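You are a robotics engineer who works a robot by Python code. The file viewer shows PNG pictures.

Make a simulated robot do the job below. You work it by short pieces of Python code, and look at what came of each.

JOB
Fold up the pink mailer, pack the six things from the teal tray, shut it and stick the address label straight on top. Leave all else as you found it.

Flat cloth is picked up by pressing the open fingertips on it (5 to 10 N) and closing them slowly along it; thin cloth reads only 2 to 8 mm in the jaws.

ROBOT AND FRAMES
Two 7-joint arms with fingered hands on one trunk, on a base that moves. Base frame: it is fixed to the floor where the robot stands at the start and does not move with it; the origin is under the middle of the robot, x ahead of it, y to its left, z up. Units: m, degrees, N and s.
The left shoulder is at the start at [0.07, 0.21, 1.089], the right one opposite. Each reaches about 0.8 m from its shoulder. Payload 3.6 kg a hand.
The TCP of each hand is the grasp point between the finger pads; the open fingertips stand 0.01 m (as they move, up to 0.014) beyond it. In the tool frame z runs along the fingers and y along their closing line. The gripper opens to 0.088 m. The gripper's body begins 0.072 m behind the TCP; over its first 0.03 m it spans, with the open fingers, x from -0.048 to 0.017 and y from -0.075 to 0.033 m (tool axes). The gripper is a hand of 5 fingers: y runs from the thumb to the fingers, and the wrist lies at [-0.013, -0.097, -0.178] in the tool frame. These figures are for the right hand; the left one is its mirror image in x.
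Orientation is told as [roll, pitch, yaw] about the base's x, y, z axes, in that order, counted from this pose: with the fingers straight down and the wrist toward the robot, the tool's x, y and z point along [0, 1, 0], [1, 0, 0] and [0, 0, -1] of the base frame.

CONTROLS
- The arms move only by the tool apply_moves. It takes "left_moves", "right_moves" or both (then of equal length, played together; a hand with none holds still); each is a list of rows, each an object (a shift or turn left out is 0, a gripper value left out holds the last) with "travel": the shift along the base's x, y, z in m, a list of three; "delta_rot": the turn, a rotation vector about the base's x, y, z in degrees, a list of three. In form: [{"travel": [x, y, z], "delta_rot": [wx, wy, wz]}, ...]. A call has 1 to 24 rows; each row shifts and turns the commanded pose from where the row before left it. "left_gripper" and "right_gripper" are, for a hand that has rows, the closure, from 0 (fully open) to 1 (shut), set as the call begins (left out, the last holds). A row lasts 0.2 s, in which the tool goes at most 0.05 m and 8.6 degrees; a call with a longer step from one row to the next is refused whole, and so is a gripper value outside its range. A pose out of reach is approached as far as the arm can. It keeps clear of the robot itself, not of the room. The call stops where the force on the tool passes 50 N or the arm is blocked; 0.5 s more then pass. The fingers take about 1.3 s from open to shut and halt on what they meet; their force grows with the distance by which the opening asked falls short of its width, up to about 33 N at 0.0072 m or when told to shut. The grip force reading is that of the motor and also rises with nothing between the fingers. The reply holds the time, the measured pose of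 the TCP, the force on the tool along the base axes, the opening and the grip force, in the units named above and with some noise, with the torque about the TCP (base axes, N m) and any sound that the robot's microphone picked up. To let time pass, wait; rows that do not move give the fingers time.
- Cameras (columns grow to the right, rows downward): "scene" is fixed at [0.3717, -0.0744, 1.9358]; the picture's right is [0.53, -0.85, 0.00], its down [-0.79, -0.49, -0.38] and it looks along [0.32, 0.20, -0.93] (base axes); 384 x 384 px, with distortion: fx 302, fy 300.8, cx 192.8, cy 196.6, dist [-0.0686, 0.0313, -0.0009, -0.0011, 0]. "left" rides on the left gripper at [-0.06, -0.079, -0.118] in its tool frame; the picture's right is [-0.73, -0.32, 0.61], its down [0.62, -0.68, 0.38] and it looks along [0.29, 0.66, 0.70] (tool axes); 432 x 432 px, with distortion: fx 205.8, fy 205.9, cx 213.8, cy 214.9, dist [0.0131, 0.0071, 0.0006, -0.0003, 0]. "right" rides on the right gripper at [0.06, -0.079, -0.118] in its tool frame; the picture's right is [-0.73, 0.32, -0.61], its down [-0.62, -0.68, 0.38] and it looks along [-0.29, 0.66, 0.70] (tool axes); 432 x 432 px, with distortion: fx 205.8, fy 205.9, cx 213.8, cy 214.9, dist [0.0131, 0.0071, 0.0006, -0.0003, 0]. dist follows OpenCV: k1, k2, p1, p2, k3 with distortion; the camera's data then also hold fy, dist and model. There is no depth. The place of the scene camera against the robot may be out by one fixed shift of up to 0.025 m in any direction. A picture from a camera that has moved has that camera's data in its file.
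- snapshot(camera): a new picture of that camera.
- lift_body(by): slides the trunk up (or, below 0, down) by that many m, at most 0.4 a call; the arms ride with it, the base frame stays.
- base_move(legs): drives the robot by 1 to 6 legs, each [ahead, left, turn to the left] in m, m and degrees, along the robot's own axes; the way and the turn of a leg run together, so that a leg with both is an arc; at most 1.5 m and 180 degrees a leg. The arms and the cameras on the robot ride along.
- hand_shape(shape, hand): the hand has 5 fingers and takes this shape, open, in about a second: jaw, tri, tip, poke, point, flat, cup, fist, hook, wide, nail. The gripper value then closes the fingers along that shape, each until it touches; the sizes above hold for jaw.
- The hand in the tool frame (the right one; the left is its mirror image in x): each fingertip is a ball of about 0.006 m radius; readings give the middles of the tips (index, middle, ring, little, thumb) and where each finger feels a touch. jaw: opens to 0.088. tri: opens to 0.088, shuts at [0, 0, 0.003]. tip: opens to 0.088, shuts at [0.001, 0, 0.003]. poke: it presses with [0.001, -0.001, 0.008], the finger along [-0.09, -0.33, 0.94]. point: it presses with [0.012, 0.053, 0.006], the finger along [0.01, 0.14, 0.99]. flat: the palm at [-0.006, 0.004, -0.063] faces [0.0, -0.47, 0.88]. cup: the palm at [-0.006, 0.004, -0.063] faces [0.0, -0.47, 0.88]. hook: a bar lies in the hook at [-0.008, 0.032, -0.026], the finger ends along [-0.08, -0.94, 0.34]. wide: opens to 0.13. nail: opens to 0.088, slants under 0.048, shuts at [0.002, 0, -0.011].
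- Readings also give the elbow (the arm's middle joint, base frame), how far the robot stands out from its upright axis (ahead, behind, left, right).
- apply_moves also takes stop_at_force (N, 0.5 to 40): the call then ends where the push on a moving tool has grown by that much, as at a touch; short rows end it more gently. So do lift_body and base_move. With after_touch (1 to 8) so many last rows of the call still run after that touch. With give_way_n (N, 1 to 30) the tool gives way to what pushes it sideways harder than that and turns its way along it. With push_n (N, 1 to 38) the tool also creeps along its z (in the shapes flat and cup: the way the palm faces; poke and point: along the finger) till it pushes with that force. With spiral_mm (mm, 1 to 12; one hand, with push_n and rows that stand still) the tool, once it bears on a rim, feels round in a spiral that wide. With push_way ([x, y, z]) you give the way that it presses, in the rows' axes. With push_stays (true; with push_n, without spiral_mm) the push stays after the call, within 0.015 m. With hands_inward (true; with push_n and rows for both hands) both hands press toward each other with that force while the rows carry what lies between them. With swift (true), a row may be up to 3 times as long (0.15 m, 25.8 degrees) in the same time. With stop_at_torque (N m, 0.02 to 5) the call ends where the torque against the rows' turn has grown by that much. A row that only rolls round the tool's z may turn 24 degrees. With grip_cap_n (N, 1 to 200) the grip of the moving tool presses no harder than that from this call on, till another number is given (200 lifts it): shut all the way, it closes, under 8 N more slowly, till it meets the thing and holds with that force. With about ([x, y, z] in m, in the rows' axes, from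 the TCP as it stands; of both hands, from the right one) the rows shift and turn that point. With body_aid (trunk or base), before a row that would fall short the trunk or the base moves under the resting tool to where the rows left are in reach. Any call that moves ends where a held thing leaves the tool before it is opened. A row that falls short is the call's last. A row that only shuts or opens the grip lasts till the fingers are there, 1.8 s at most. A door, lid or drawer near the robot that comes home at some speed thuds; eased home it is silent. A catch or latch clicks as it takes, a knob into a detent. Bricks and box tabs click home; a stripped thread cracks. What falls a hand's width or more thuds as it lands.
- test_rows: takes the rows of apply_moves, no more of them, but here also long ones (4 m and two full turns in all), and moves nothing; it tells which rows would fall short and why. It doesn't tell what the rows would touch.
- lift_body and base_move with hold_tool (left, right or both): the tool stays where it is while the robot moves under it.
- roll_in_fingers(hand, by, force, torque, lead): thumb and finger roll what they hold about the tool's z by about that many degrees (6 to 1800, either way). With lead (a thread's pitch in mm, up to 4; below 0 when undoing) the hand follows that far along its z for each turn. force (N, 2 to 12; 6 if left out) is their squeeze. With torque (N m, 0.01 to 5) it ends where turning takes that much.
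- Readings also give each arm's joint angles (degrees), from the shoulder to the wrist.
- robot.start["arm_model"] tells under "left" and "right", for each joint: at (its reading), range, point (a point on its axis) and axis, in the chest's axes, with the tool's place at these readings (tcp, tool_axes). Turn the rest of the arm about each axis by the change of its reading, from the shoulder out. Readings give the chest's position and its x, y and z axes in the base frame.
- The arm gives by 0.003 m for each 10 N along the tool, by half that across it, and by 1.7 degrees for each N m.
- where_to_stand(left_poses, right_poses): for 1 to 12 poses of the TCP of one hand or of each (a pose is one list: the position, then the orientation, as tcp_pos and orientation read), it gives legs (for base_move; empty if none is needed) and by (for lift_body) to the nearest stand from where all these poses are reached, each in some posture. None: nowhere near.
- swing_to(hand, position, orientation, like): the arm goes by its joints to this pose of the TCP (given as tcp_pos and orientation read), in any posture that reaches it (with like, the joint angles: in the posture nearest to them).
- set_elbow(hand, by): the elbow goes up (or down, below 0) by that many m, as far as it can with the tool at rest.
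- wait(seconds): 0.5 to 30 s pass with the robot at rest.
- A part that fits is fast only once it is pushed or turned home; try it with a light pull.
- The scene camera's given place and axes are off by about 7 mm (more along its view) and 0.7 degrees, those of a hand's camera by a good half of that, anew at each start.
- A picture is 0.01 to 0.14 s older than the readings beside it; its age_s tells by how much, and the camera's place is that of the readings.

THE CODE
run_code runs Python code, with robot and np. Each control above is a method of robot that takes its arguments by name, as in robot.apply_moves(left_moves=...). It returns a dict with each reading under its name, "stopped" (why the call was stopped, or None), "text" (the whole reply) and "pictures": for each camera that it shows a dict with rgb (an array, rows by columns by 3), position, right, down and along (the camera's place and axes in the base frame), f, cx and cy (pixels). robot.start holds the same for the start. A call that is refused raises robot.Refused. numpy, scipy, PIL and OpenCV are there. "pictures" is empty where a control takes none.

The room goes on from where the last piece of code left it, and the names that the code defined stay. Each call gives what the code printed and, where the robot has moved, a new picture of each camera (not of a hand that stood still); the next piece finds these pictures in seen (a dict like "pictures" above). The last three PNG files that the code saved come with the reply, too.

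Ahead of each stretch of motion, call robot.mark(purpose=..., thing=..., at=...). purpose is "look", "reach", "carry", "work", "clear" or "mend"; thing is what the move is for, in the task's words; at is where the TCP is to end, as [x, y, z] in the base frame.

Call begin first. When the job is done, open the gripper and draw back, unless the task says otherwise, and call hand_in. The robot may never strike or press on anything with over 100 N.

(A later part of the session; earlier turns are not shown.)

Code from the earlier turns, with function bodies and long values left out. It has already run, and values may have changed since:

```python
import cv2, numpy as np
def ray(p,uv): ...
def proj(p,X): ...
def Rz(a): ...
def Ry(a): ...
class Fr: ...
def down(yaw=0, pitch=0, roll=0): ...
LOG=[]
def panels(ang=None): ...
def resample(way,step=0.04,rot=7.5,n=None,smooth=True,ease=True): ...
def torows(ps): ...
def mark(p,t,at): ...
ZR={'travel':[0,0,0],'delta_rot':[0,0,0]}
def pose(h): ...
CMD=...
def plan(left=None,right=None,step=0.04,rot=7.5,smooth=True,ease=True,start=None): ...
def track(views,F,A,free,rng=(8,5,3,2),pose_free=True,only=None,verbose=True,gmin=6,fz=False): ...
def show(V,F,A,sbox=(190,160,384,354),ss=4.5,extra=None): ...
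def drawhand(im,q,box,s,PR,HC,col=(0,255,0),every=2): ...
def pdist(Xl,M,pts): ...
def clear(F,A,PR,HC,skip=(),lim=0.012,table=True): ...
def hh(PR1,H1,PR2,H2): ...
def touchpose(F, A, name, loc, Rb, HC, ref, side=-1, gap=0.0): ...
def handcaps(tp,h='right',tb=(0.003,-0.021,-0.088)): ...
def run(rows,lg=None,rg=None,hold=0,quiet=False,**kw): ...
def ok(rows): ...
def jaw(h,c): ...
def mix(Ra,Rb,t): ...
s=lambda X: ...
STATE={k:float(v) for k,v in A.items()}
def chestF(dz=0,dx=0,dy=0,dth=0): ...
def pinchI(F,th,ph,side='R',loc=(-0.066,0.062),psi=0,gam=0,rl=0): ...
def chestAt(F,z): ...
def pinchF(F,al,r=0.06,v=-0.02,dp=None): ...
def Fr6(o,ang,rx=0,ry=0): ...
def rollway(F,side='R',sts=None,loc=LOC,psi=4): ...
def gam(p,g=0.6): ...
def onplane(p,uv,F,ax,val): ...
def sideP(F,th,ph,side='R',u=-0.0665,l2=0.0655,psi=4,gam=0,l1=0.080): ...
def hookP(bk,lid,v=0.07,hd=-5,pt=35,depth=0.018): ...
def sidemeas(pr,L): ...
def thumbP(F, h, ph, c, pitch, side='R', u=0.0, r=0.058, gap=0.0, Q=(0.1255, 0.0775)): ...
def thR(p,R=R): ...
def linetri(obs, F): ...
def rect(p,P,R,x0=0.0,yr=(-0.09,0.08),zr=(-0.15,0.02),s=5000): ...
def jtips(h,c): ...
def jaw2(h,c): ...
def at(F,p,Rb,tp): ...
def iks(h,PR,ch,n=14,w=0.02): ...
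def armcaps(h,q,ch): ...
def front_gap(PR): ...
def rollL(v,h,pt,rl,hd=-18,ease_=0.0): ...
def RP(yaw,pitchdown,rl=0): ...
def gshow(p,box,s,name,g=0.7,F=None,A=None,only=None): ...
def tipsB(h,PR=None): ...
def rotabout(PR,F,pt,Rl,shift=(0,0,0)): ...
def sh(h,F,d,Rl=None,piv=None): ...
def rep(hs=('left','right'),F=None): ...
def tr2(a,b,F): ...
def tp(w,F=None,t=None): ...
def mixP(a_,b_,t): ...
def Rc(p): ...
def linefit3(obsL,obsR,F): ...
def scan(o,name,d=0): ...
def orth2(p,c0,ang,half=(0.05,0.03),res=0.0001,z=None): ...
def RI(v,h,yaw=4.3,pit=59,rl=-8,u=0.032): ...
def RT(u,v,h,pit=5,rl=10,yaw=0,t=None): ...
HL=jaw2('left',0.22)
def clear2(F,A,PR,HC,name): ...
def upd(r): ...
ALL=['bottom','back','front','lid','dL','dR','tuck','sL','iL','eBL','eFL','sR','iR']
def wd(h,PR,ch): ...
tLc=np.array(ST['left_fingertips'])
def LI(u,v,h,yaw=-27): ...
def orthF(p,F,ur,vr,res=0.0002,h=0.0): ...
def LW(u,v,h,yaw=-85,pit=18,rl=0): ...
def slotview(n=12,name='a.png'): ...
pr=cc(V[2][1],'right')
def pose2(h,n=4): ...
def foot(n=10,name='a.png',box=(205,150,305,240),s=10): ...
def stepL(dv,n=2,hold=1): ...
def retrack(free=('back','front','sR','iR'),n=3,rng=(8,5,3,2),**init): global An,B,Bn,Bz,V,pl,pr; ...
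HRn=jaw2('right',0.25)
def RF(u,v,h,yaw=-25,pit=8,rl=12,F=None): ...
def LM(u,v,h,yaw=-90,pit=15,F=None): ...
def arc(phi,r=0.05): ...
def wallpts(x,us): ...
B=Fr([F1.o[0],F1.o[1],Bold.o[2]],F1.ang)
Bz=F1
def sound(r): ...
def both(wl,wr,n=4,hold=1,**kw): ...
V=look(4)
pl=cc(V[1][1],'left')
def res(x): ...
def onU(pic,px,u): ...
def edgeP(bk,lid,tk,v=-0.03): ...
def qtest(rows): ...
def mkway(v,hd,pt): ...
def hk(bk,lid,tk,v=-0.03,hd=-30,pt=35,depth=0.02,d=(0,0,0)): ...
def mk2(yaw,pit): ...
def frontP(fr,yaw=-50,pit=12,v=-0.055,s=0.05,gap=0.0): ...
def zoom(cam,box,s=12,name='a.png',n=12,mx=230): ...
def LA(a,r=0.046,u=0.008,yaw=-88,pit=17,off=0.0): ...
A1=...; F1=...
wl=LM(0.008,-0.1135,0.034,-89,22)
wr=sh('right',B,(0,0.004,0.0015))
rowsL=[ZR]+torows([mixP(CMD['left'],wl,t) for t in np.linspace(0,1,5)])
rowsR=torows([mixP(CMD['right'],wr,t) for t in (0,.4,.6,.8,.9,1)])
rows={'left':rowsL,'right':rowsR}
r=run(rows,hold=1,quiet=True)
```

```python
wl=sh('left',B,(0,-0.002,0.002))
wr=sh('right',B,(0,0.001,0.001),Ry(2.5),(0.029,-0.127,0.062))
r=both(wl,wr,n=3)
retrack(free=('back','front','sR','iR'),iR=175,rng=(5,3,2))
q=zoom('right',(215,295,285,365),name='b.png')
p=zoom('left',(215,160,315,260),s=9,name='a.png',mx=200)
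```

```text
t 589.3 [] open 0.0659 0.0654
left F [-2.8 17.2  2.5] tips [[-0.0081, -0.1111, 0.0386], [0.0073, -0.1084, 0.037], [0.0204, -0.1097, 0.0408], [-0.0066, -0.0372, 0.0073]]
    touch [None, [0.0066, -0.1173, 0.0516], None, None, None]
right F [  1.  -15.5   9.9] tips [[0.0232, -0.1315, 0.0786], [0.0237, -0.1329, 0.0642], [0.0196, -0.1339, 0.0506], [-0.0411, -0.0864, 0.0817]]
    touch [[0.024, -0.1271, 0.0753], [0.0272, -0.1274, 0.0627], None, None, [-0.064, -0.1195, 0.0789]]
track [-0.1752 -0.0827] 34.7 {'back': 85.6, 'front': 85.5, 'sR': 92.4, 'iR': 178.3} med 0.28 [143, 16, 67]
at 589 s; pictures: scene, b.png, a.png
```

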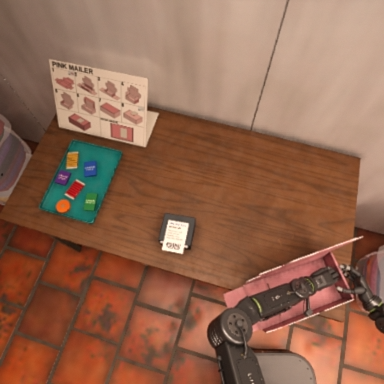

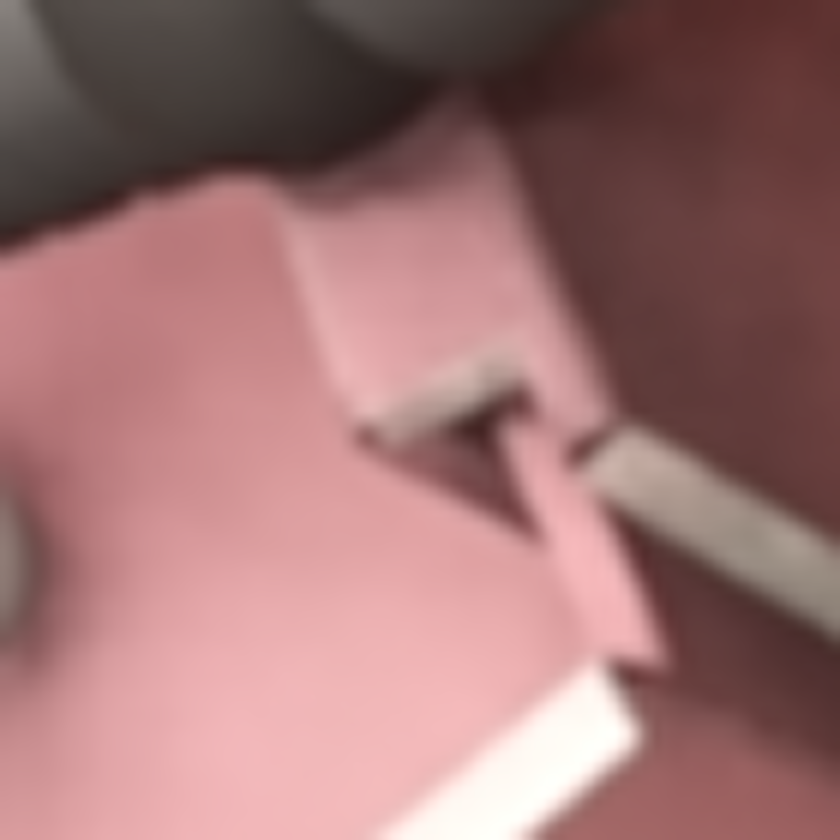

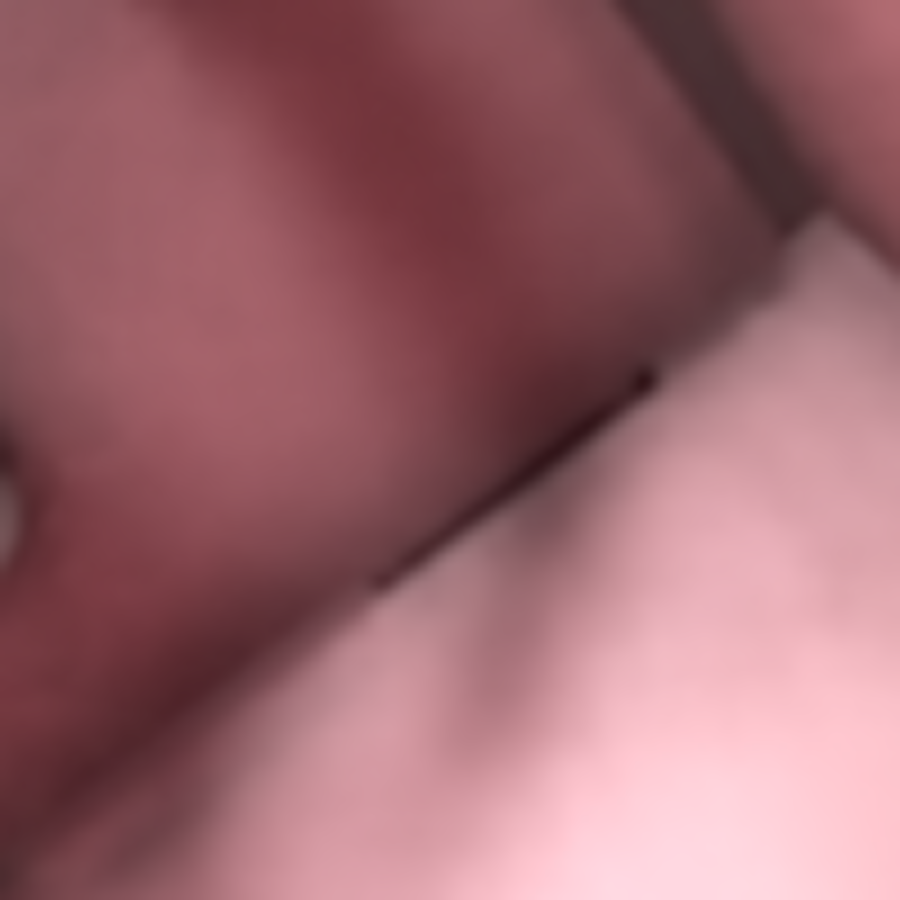

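```python
wl=sh('left',B,(0,0.0,-0.0035))
wr=sh('right',B,(0,0.0,-0.005),Ry(-4.5),(0.027,-0.127,0.065))
r=both(wl,wr,n=4)
print(r['text'][-600:])
retrack(free=('back','front','sR','iR'),rng=(5,3,2))
q=zoom('right',(215,295,285,365),name='b.png')
p=zoom('left',(215,160,315,260),s=9,name='a.png',mx=200)
```

```text
t 590.9 [] open 0.0663 0.0632
left F [-3.6 16.4  7. ] tips [[-0.0064, -0.1095, 0.037], [0.0078, -0.1087, 0.0347], [0.0221, -0.1079, 0.0392], [-0.0035, -0.0352, 0.006]]
    touch [None, [0.0077, -0.1176, 0.0493], None, None, [-0.0075, -0.0348, -0.0016]]
right F [  2.2 -18.9  27. ] tips [[0.0233, -0.1306, 0.0781], [0.0241, -0.1321, 0.0652], [0.0219, -0.1335, 0.0509], [-0.0396, -0.088, 0.0864]]
    touch [[0.0231, -0.1268, 0.0753], [0.0284, -0.1265, 0.0621], None, None, [-0.0653, -0.1234, 0.0782]]
9]]
right_touch: [[0.0018, 0.0357, 0.0062], [-0.0112, 0.0401, 0.0096], -, -, [0.0025, -0.0381, -0.0427]]
right_joint angles: [31.5, 52.0, -72.3, 94.7, 72.8, 26.1, 71.5]
right_elbow: [0.6345, -0.8759, 0.9927]
left joints allow a turn about the tool's z of: [110.0, -200.0]
right joints allow a turn about the tool's z of: [150.0, -70.0]
trunk travel left (down, up): [-0.702, 0.238]
robot x, y, heading: [0.2488, -0.6006, 31.2]
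stands out: [0.574, 0.267, 0.367, 0.508]
chest position: [0.2479, -0.6007, 1.1689]
chest axes: [[0.8546, 0.5192, 0.0009], [-0.5192, 0.8546, 0.0001], [-0.0007, -0.0005, 1.0]]
track [-0.1743 -0.0835] 34.7 {'back': 85.7, 'front': 85.0, 'sR': 93.1, 'iR': 177.0} med 0.36 [157, 41, 60]
at 591 s; pictures: scene, right, b.png, a.png
```

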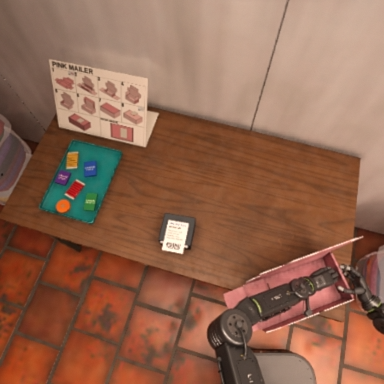

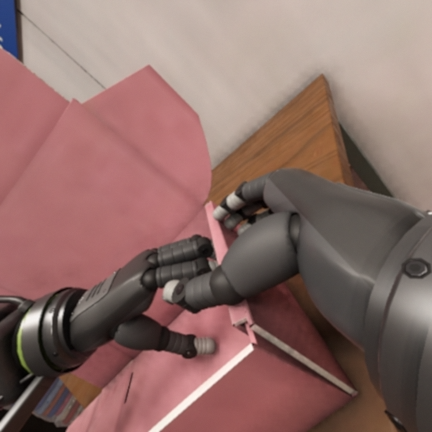

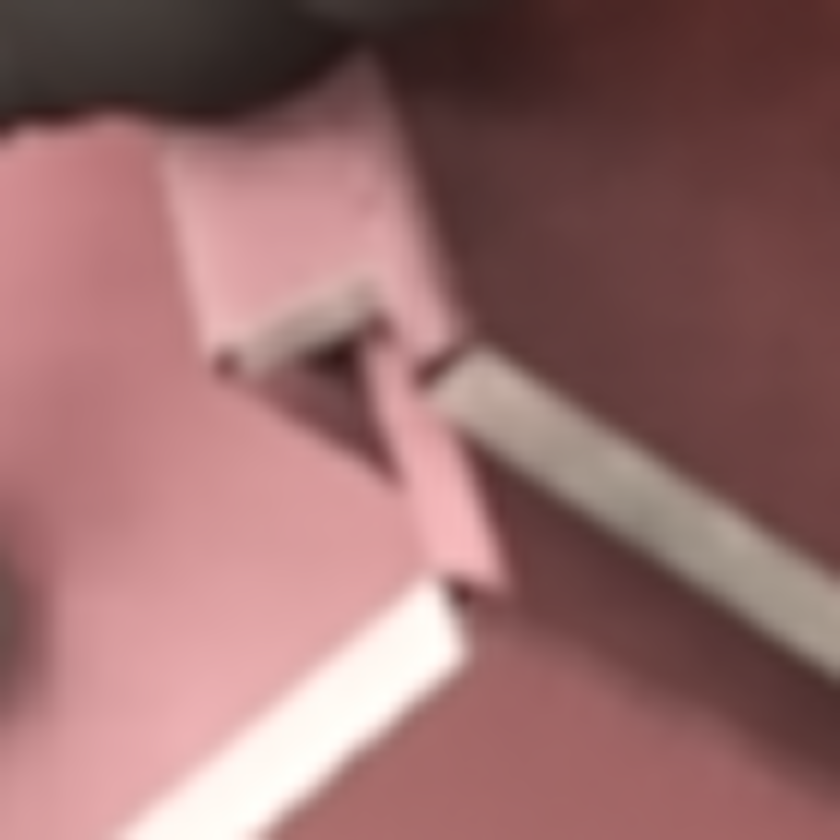

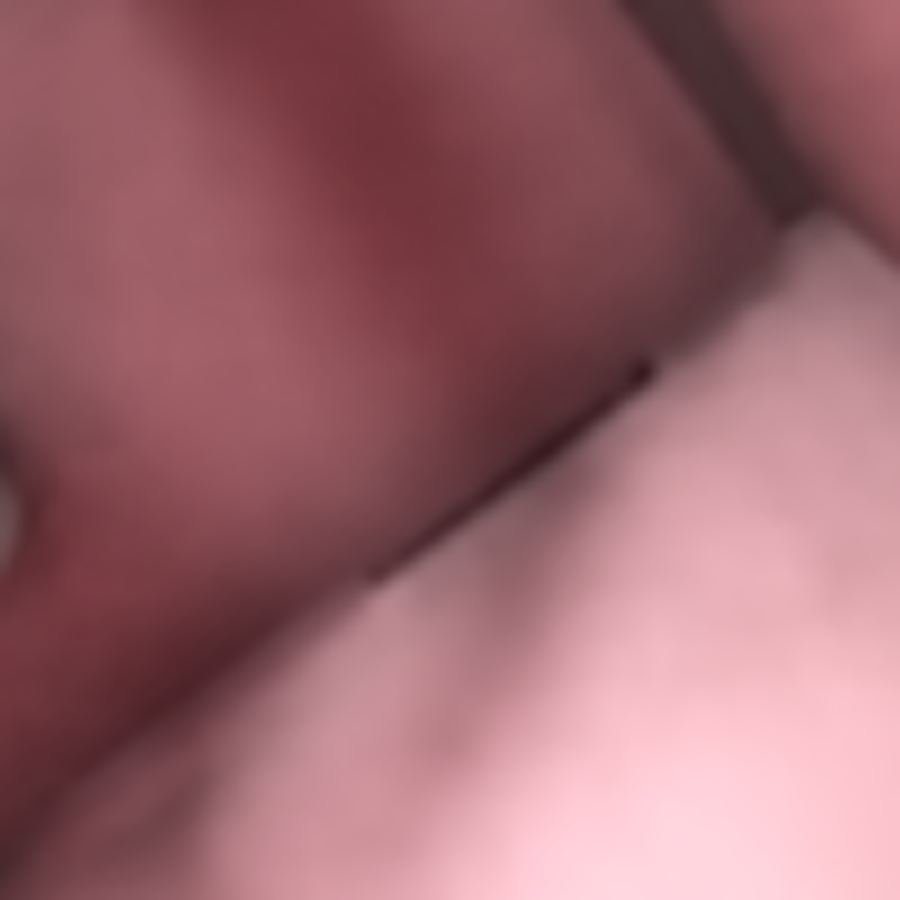

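```python
q=zoom('right',(222,308,272,358),s=18,name='b.png',n=30)
p=zoom('left',(245,170,315,240),s=13,name='a.png',n=30,mx=170)
p2=zoom('left',(225,90,285,150),s=14,name='c.png',n=20,mx=200)
def onH(pic,px,h):
    c=B.inv(pic['position']); d=B.R.T@ray(pic,px); return (c+d*(h-c[2])/d[2]).round(4)
f=lambda X,Y,x0,y0,s:(x0+(X+0.5)/s-0.5,y0+(Y+0.5)/s-0.5)
for nm,XY in (('bridge inner top',(222,355)),('bridge outer top',(372,275))): print(nm,onU(q,f(*XY,215,295,12),-0.079))
for nm,XY in (('outer wall top out',(478,345)),('outer wall top in',(425,385))): print(nm,onU(q,f(*XY,215,295,12),-0.082))
for nm,XY in (('foot corner',(785,290)),('ear/floor corner',(822,208)),('slot near edge front',(657,378)),('slot near edge back',(378,590))): print(nm,onH(p,f(*XY,215,160,9),-0.002))
print(B.inv(p['position']))
```

```text
bridge inner top [-0.079  -0.1159  0.0761]
bridge outer top [-0.079  -0.1217  0.0743]
outer wall top out [-0.082  -0.1235  0.0719]
outer wall top in [-0.082  -0.1211  0.0721]
foot corner [-0.074  -0.1147 -0.002 ]
ear/floor corner [-0.0813 -0.1218 -0.002 ]
slot near edge front [-0.0606 -0.1157 -0.002 ]
slot near edge back [-0.0275 -0.1155 -0.002 ]
[-0.0657  0.038   0.1009]
at 591 s; pictures: b.png, a.png, c.png
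```

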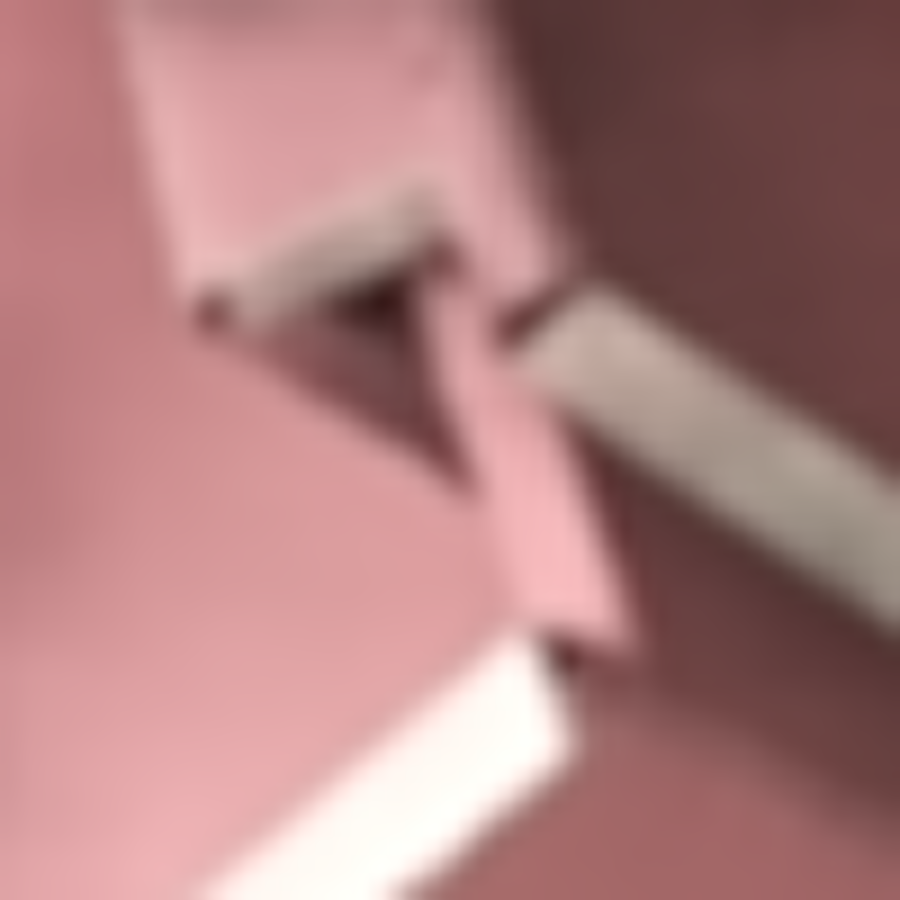

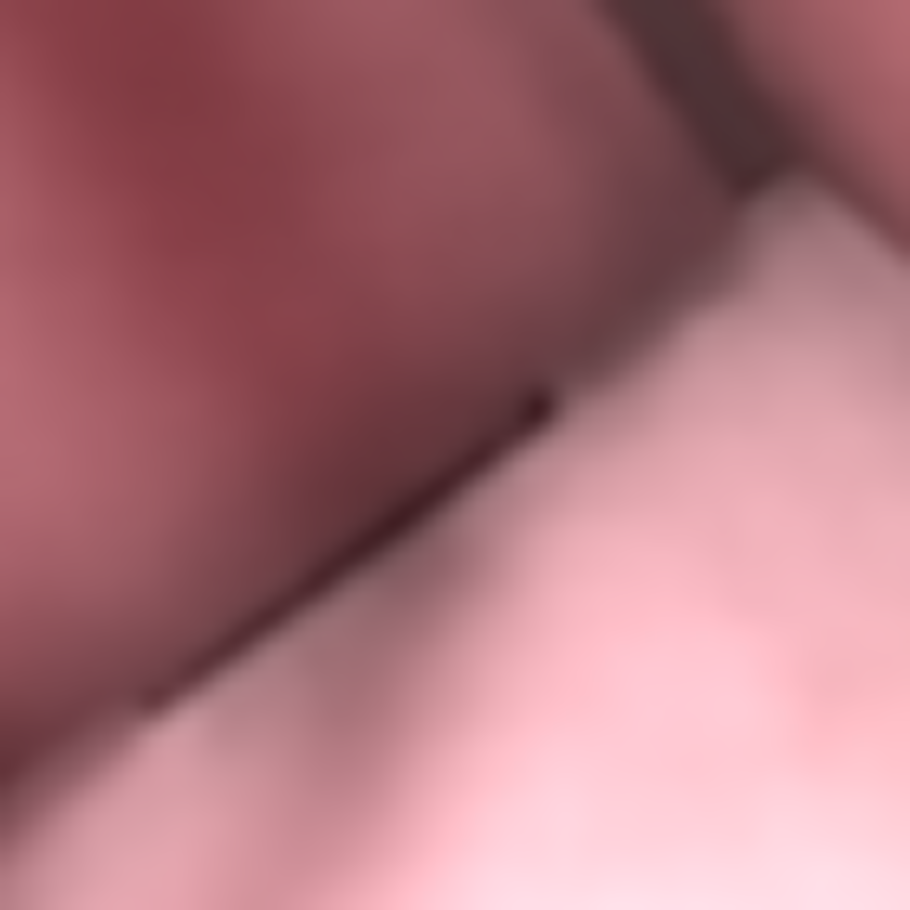

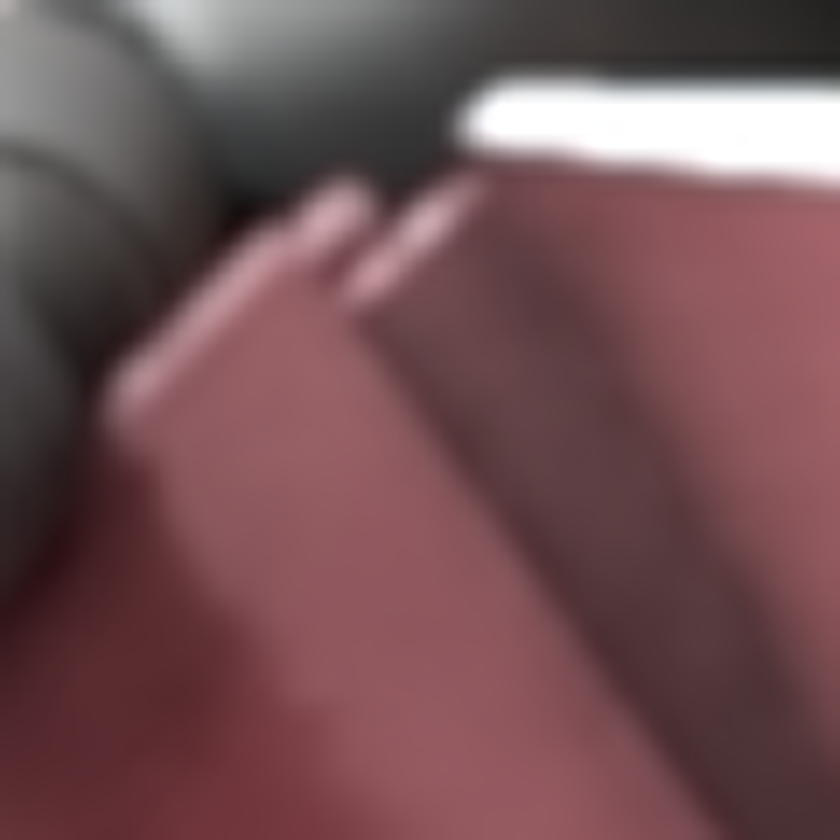

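```python
wl1=sh('left',B,(0,0.012,0.005)); wl2=at(B,(0.006,-0.075,0.06),down(-86,20,0),tLc[1])
wr=sh('right',B,(0,-0.003,0.002),Rz(-2),(-0.064,-0.122,0.078))
rowsL=torows([mixP(CMD['left'],wl1,t) for t in (0,.3,.6,1)]+[mixP(wl1,wl2,t) for t in (.5,1)])
rowsR=torows([mixP(CMD['right'],wr,t) for t in (0,.35,.7,1,1,1)])
rows={'left':rowsL,'right':rowsR}; ok(rows)
mark('mend','pink mailer: pull the back wall upright by the lid',wl2[0])
r=run(rows,quiet=True); print(sound(r)); rep()
retrack(free=('back','front','sR','iR'),rng=(5,3,2))
q=zoom('right',(215,295,285,365),name='b.png')
gshow(pl,(150,60,340,290),4,'a.png',g=0.7)
```

```text
TEST 5 rows: every row is in reach
left fingertips at the last pose, as now bent (base frame): [[0.733, -0.413, 0.844], [0.741, -0.401, 0.843], [0.749, -0.389, 0.847], [0.752, -0.376, 0.86], [0.673, -0.365, 0.818]]
right fingertips at the last pose, as now bent (base frame): [[0.793, -0.421, 0.855], [0.795, -0.42, 0.841], [0.795, -0.423, 0.827], [0.797, -0.435, 0.814], [0.719, -0.44, 0.863]]
[]
left F [0.4 0.3 0.4] tips [[-0.0074, -0.0743, 0.0614], [0.0061, -0.0747, 0.0616], [0.021, -0.0718, 0.0634], [-0.0086, 0.002, 0.0345]]
    touch [None, None, None, None, None]
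right F [ 1.6 -5.6 23.1] tips [[0.0243, -0.1279, 0.0788], [0.0173, -0.1257, 0.065], [0.0227, -0.1317, 0.0512], [-0.039, -0.0829, 0.0865]]
    touch [None, None, None, None, [-0.0654, -0.1201, 0.0765]]
track [-0.1793 -0.0844] 36.3 {'back': 83.9, 'front': 84.7, 'sR': 91.9, 'iR': 174.8} med 0.44 [84, 32, 56]
at 592 s; pictures: scene, left, b.png, a.png
```

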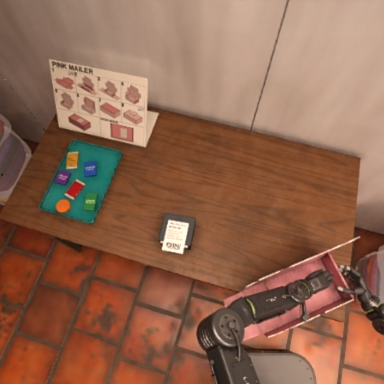

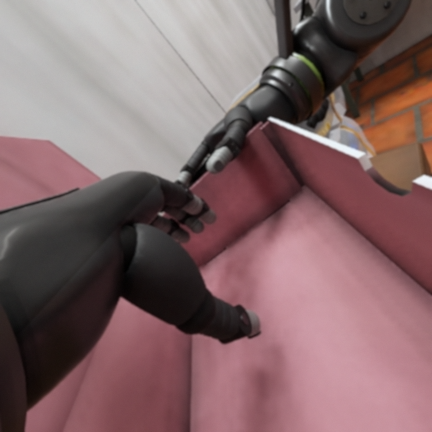

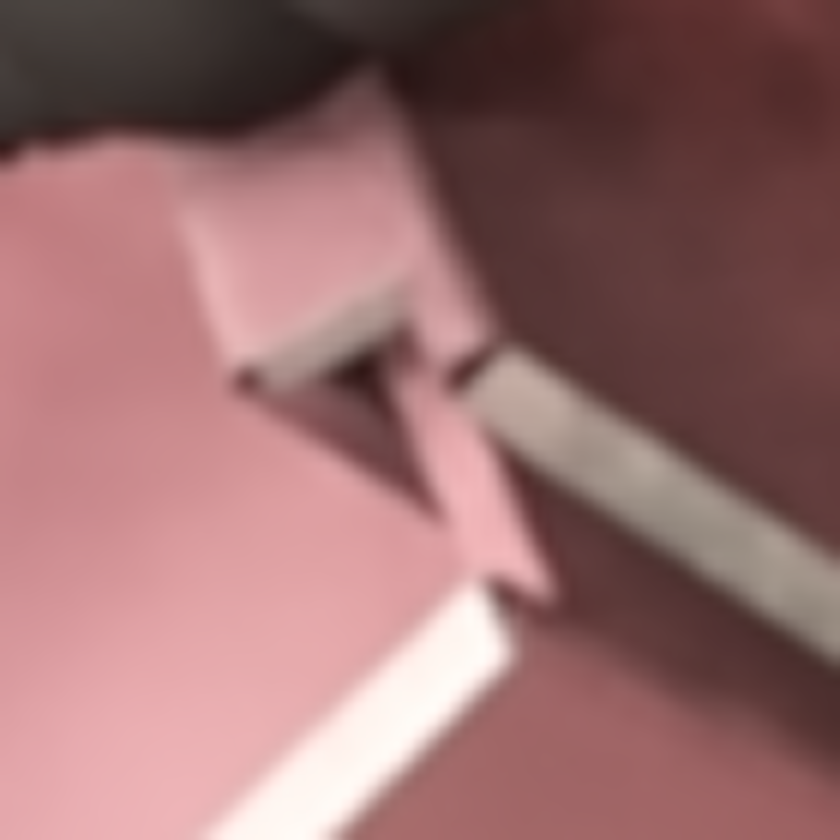

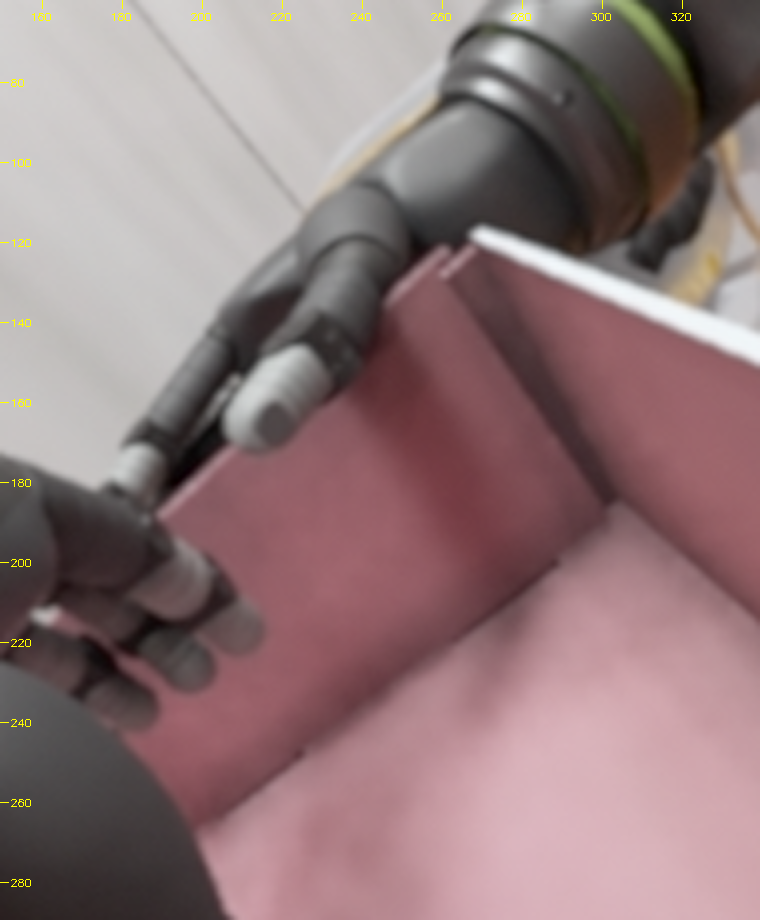

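```python
print([ (r['time_s'],[l for l in r['text'].split('\n') if any(k in l.lower() for k in ('click','sound','heard','thud'))]) for r in LOG if any(k in r['text'].lower() for k in ('click','sound','heard','thud'))])
for bk in (84,86): F1,A1=track(V,Bz,{**STATE,'back':bk},['back','front','sR','iR'],only=ALL,rng=(6,4,3,2))
STATE.update(back=85,iR=176)
w2=at(B,(0.01,-0.055,0.12),down(-78,22,0),tLc[1]); w3=at(B,(0.03,-0.035,0.23),down(-52,28,0),tLc[1])
a_=[w2,w3,hk(85,3,0,d=(-0.025,0,0.037)),hk(85,3,0,d=(0.012,0,0.024))]
b_=[hk(85,3,0,d=(0.007,0,0)),hk(87,11,2),hk(90,24,4)]
for w in resample([CMD['left']]+a_+b_[:1],0.03,7): print(tp(w,B,tLc)[0].round(3),clear(Bz,STATE,w,HL,lim=0.015),hh(w,HL,pose('right'),HRn)[0])
rows={'left':plan(left=a_+b_[:1])['left']+plan(left=b_[1:],step=0.02,start={'left':b_[0]})['left']}
print(qtest(rows))
```

```text
[]
track [-0.1828 -0.0828] 37.3 {'back': 85.9, 'front': 84.9, 'sR': 89.5, 'iR': 177.1} med 0.42 [125, 35, 77]
track [-0.183  -0.0821] 37.4 {'back': 86.0, 'front': 85.4, 'sR': 89.0, 'iR': 177.6} med 0.36 [146, 29, 68]
[-0.006 -0.078  0.06 ] {} 17
[-0.006 -0.073  0.073] {} 20
[-0.006 -0.063  0.099] {} 33
[-0.003 -0.057  0.128] {} 57
[ 0.003 -0.054  0.156] {} 83
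[ 0.008 -0.051  0.182] {} 109
[ 0.013 -0.047  0.207] {} 127
[ 0.02  -0.043  0.234] {} 145
[ 0.029 -0.04   0.262] {} 166
[ 0.042 -0.039  0.289] {} 187
[ 0.058 -0.037  0.314] {} 208
[ 0.082 -0.035  0.331] {} 224
[ 0.109 -0.034  0.328] {} 229
[ 0.123 -0.034  0.308] {} 218
[ 0.119 -0.034  0.295] {'tuck': (5, 'f0m')} 206
every row is in reach
at 592 s; pictures: scene
```

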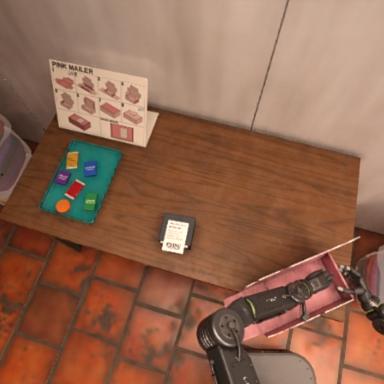

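```python
B=Fr([F1.o[0],F1.o[1],B.o[2]],F1.ang); Bz=F1; STATE.update(A1)
w2=at(B,(0.01,-0.055,0.12),down(-78,22,0),tLc[1]); w3=at(B,(0.03,-0.035,0.23),down(-52,28,0),tLc[1])
a_=[w2,w3,hk(85.5,3,0,d=(-0.025,0,0.037)),hk(85.5,3,0,d=(0.014,0,0.024))]
b_=[hk(85.5,3,0,d=(0.008,0,0)),hk(87,11,2),hk(90,24,4)]
rows={'left':plan(left=a_+b_[:1])['left']+plan(left=b_[1:],step=0.02,start={'left':b_[0]})['left']}; ok(rows)
mark('mend','pink mailer: pull the back wall upright by the lid',b_[-1][0])
r=run(rows,quiet=True); print(sound(r)); rep()
retrack(free=('back','lid','tuck','front','sR','iR'),back=89,lid=25,tuck=3,rng=(10,8,5,3,2))
show(V,Bz,STATE,sbox=(170,150,384,364),ss=4)
q=zoom('right',(215,295,285,365),name='a.png')
```

```text
TEST 20 rows: every row is in reach
left fingertips at the last pose, as now bent (base frame): [[0.695, -0.383, 1.057], [0.69, -0.37, 1.058], [0.682, -0.357, 1.06], [0.67, -0.349, 1.071], [0.631, -0.406, 1.011]]
[]
left F [1.  0.9 0.8] tips [[-0.0019, -0.0324, 0.2757], [0.0052, -0.02, 0.2745], [0.0115, -0.0071, 0.2775], [-0.0573, 0.0047, 0.2298]]
    touch [[-0.0154, -0.0285, 0.2872], None, None, None, None]
right F [-0.4 -2.9 23.9] tips [[0.0239, -0.1349, 0.0787], [0.0239, -0.1371, 0.0645], [0.0221, -0.1386, 0.0511], [-0.0393, -0.0861, 0.0866]]
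    touch [None, None, None, None, [-0.0647, -0.1226, 0.0768]]
track [-0.184  -0.0796] 37.5 {'back': 90.3, 'lid': 25.1, 'tuck': 0.6, 'front': 84.8, 'sR': 90.6, 'iR': 177.7} med 0.29 [183, 54, 97]
at 597 s; pictures: scene, right, left, b.png, c.png, a.png
```

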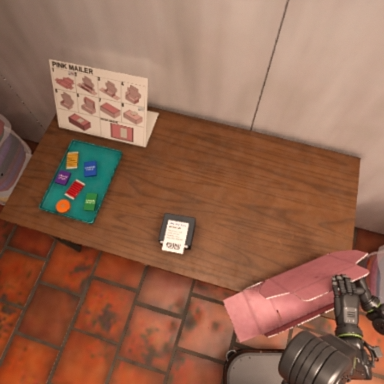

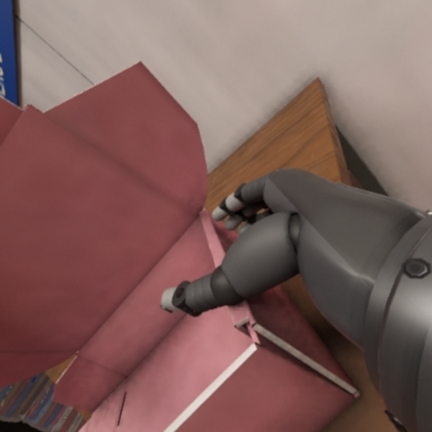

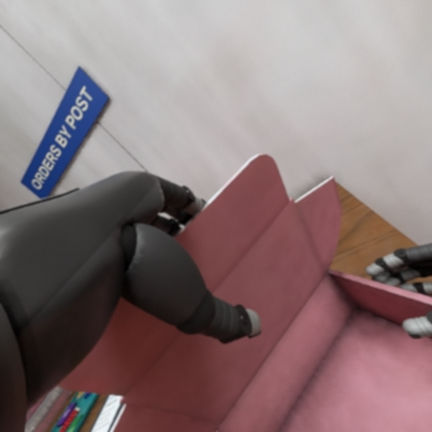

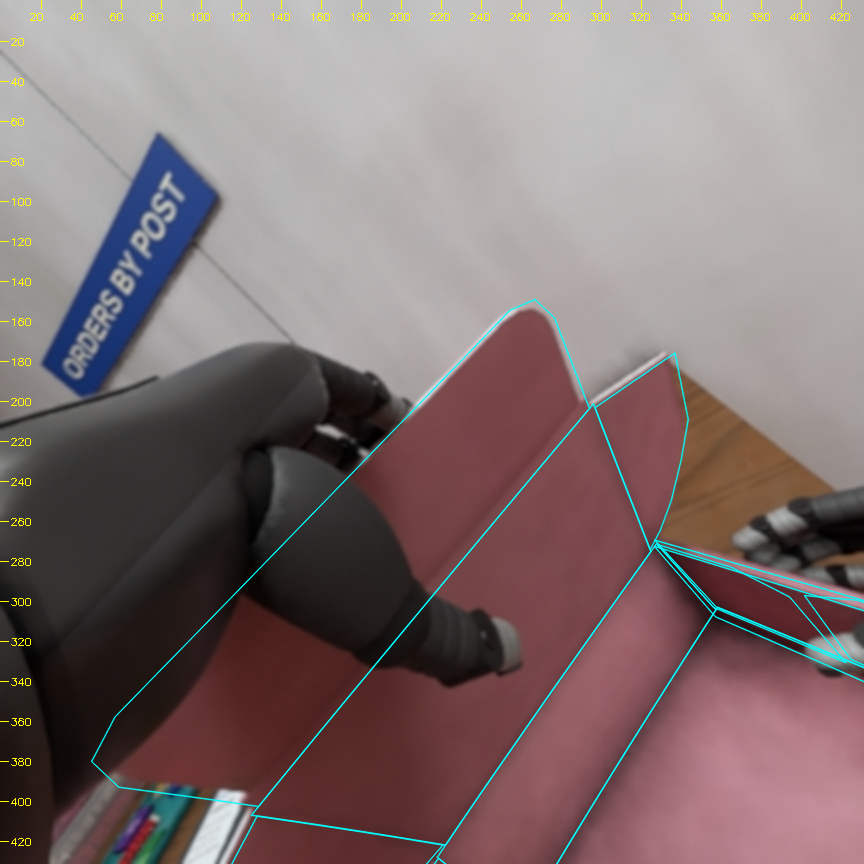

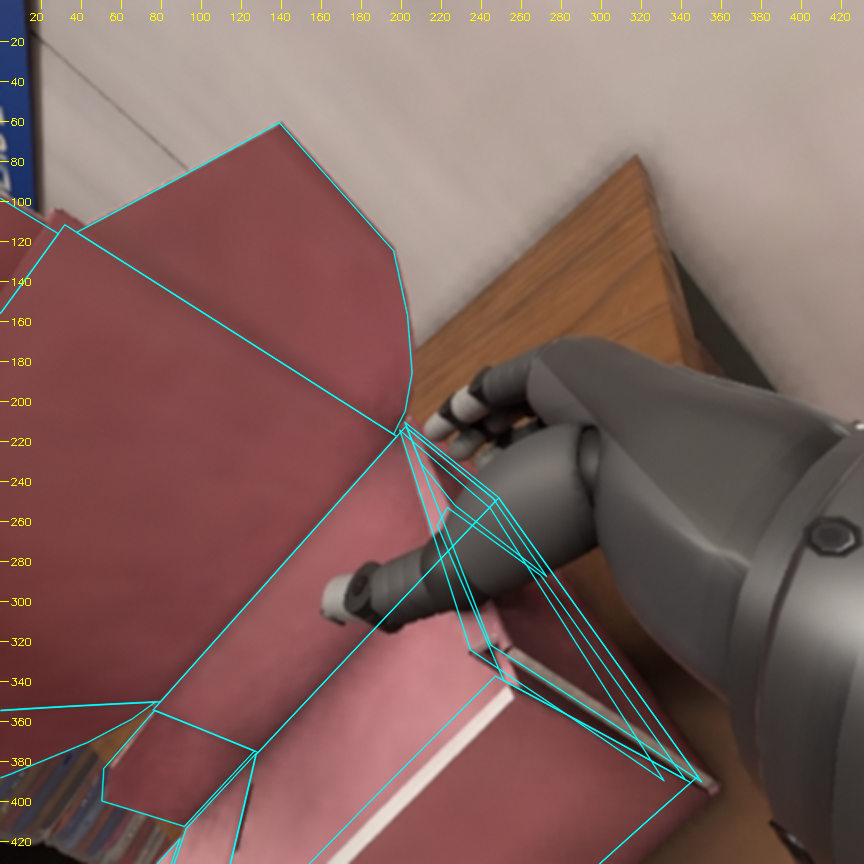

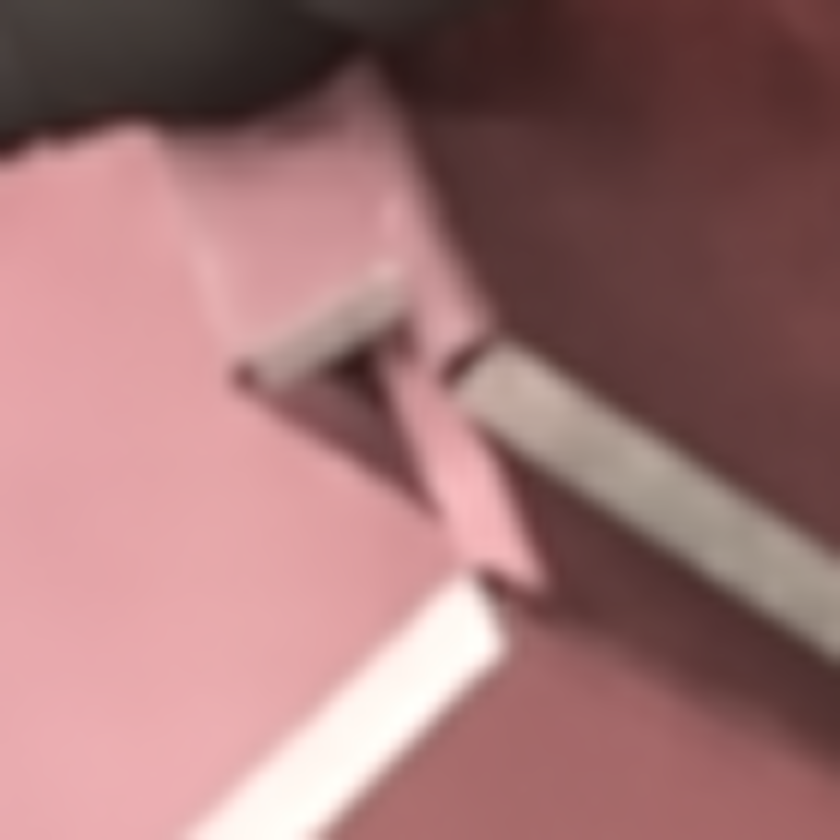

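```python
wr=sh('right',B,(0,0.0045,0.0))
A2={**STATE,'back':90.5,'lid':4,'tuck':0}
f0,c=frontP(84.8,gap=0.008)
rel=[hk(90.5,14,1),hk(90.5,4,0,d=(0.002,0,0.002))]
away=[hk(90.5,4,0,d=(0.008,0,0.016)),hk(90.5,4,0,d=(-0.008,0,0.034)),hk(90.5,4,0,d=(-0.05,0,0.04)),at(B,(-0.04,-0.045,0.28),down(-42,30,0),tLc[1]),(f0[0]+B.R@np.array([-0.002,0,0.06]),f0[1]),f0]
for w in resample([rel[-1]]+away,0.02,7)[:8]: print(tp(w,B,tLc)[0].round(3),clear(Bz,A2,w,HL,lim=0.015))
rowsL=[ZR]*2+plan(left=rel,step=0.016)['left']; n=len(rowsL)
rowsR=torows([mixP(CMD['right'],wr,min(1,i/2)) for i in range(n+1)])
rows2=plan(left=away,start={'left':rel[-1]})
ok({'left':rowsL+rows2['left']})
mark('mend','pink mailer: push the front wall upright',f0[0])
r=run({'left':rowsL+rows2['left'],'right':rowsR+[ZR]*len(rows2['left'])},quiet=True); print(sound(r)); rep()
STATE.update(lid=4,tuck=0)
retrack(free=('back','front','sR','iR'),back=88,rng=(8,5,3,2))
show(V,Bz,STATE,sbox=(170,150,384,364),ss=4)
```

```text
[ 0.079 -0.034  0.297] {'tuck': (2, 'f0m')}
[ 0.084 -0.034  0.305] {'tuck': (11, 'f0')}
[ 0.079 -0.034  0.322] {'tuck': (14, 'f0')}
[ 0.062 -0.034  0.331] {}
[ 0.043 -0.034  0.334] {}
[ 0.024 -0.035  0.334] {}
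[ 0.005 -0.04   0.328] {}
[-0.012 -0.045  0.317] {}
TEST 21 rows: every row is in reach
left fingertips at the last pose, as now bent (base frame): [[0.643, -0.501, 0.828], [0.641, -0.487, 0.828], [0.641, -0.472, 0.831], [0.637, -0.46, 0.843], [0.563, -0.501, 0.811]]
[]
left F [ 0.6 -0.5  1.5] tips [[-0.131, -0.0607, 0.041], [-0.12, -0.0514, 0.0405], [-0.1088, -0.0424, 0.0437], [-0.1779, 0.0028, 0.0254]]
    touch [None, None, None, None, None]
right F [ 1.1 -7.4 25.2] tips [[0.0232, -0.1346, 0.0798], [0.0231, -0.1368, 0.0656], [0.0214, -0.1384, 0.0522], [-0.0372, -0.0873, 0.0876]]
    touch [None, None, None, None, [-0.0659, -0.1222, 0.0784]]
track [-0.1836 -0.0808] 37.1 {'back': 89.0, 'front': 85.5, 'sR': 89.7, 'iR': 177.9} med 0.41 [127, 20, 97]
at 602 s; pictures: scene, left, a.png, b.png, c.png
```

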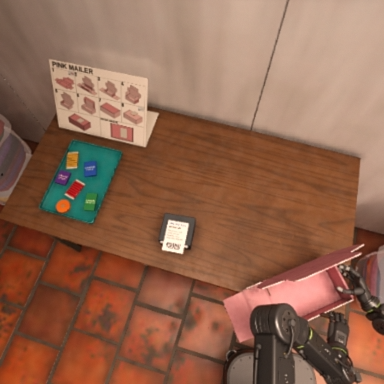

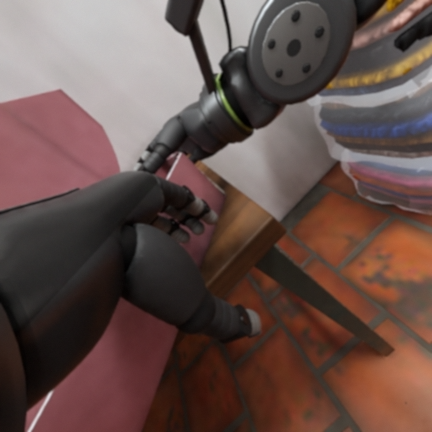

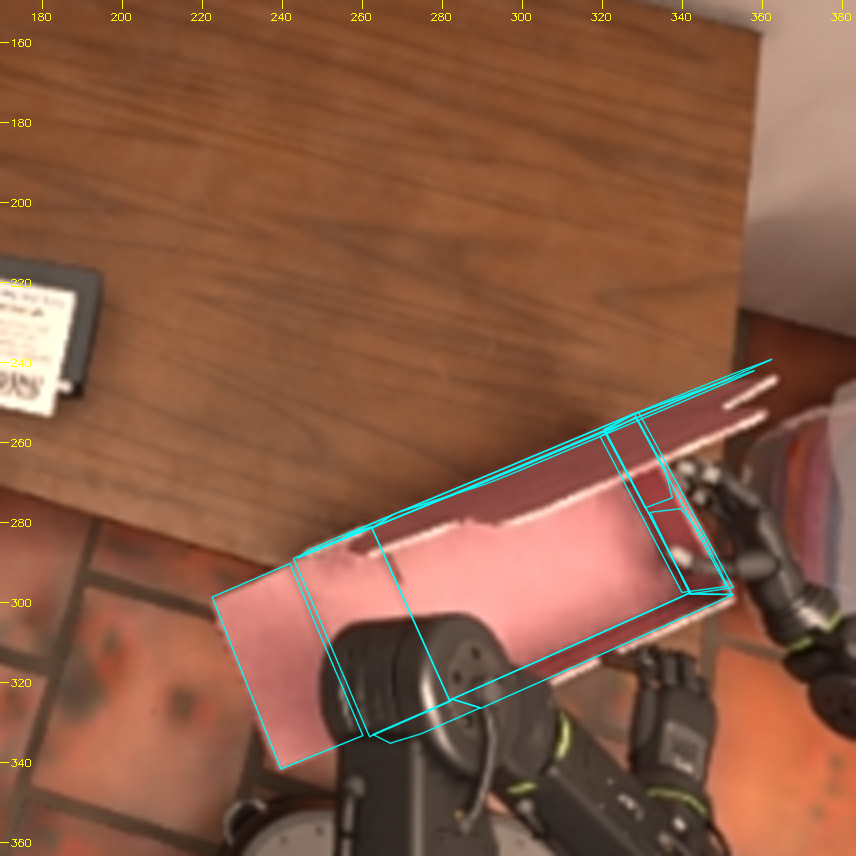

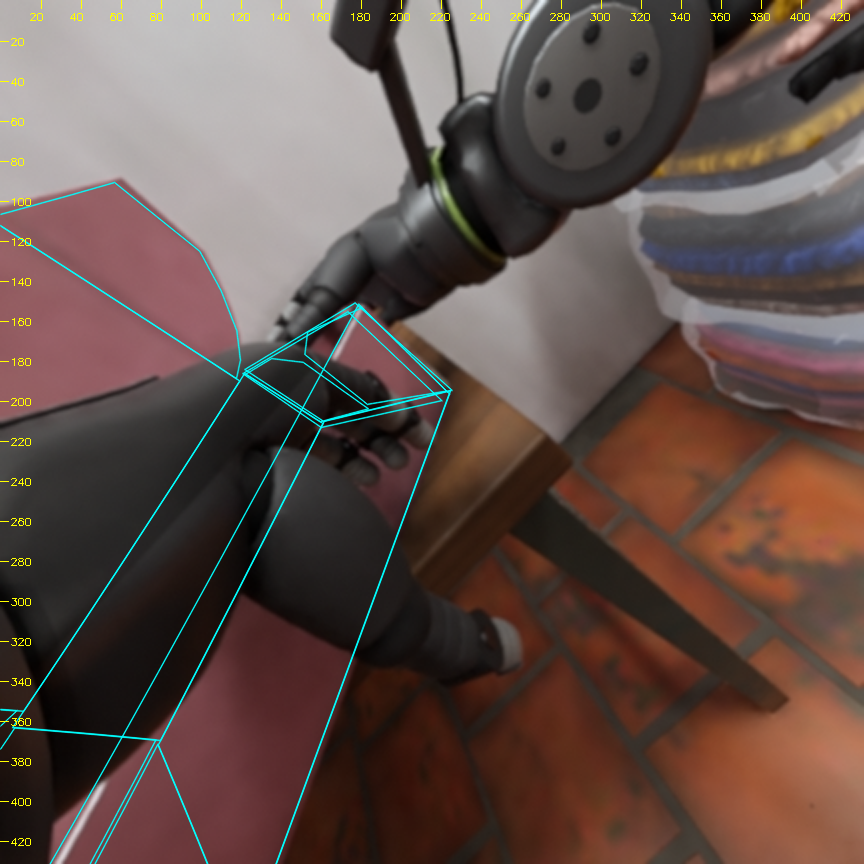

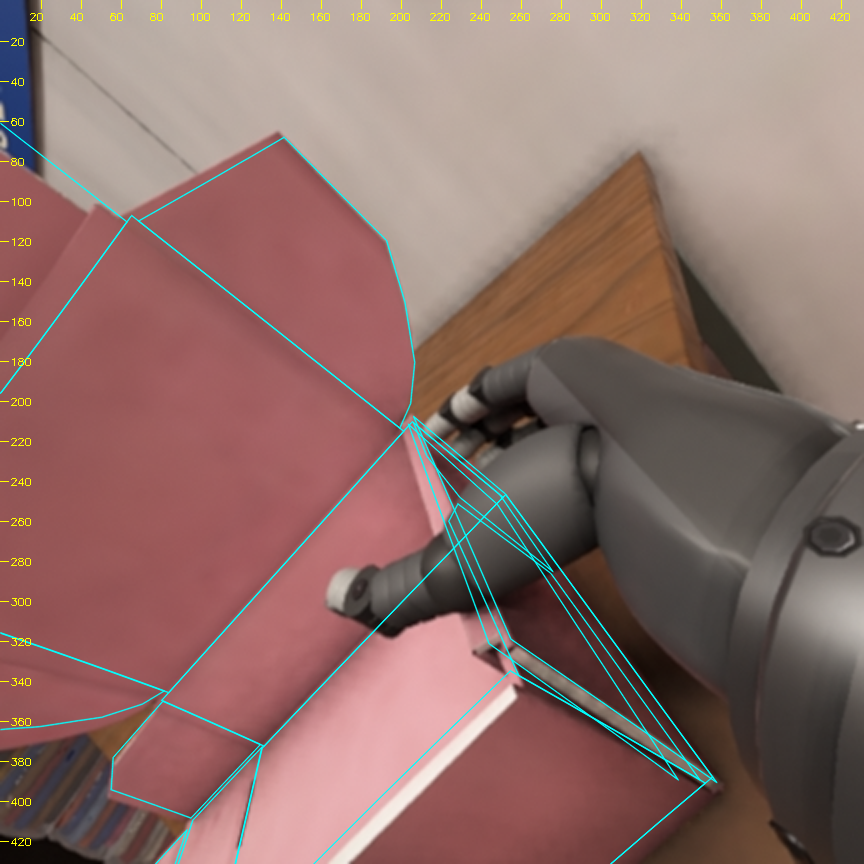

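```python
f1=frontP(91,gap=-0.003)[0]
mark('work','pink mailer: push the front wall upright so the tabs drop',f1[0])
r=both(f1,None,n=6,hold=2)
print(r['text'][:200]); print([l for l in r['text'].split('\n')][-6:])
retrack(free=('back','lid','front','sR','iR'),front=90,back=90,lid=10,rng=(8,5,3,2))
q=zoom('right',(215,295,285,365),name='a.png')
```

```text
t 604.0 [] open 0.0675 0.0649
left F [-4.3  1.9 -1.4] tips [[-0.1135, -0.0638, 0.0478], [-0.1026, -0.0544, 0.0472], [-0.0915, -0.0454, 0.0505], [-0.1608, -0.0006, 0.0321]]
    touch [None, None, None, [-0.0772, -0.0376, 0.0616], None]
right F [ 1.7 -4.2 23.2] tips [[0.0245, -0.1333, 0.0788], [0.0245, -0.1355, 0.0645], [0.0227, -0.1371, 0.0512], [-0.036, -0.0862, 0.0866]]
    touch [None, [0.0254, -0.1287, 0.0641], None, None, [-0.0653, -0.1214, 0.0767]]
time_s: 604.0
left_tcp_pos: [0.6139, -0.4853, 0.8249]
left_orientation: [0.4, -12.2, 3.6]
left_wrist_force: [-4.1, -2.3, -1.4]
left_mean force: [-2.8, -2.49, -0.45]
left_moment: [0.03, -0.02, 0.04]
le
["left joints allow a turn about the tool's z of: [220.0, -50.0]", 'trunk travel left (down, up): [-0.702, 0.238]', 'robot x, y, heading: [0.2488, -0.6006, 31.2]', 'stands out: [0.572, 0.267, 0.277, 0.509]', 'chest position: [0.2472, -0.6002, 1.165]', 'chest axes: [[0.8546, 0.5193, 0.0003], [-0.5193, 0.8546, 0.0011], [0.0003, -0.0011, 1.0]]']
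track [-0.1759 -0.077 ] 34.3 {'back': 89.9, 'lid': 10.7, 'front': 86.5, 'sR': 91.3, 'iR': 177.7} med 0.3 [132, 34, 114]
at 604 s; pictures: scene, left, a.png
```

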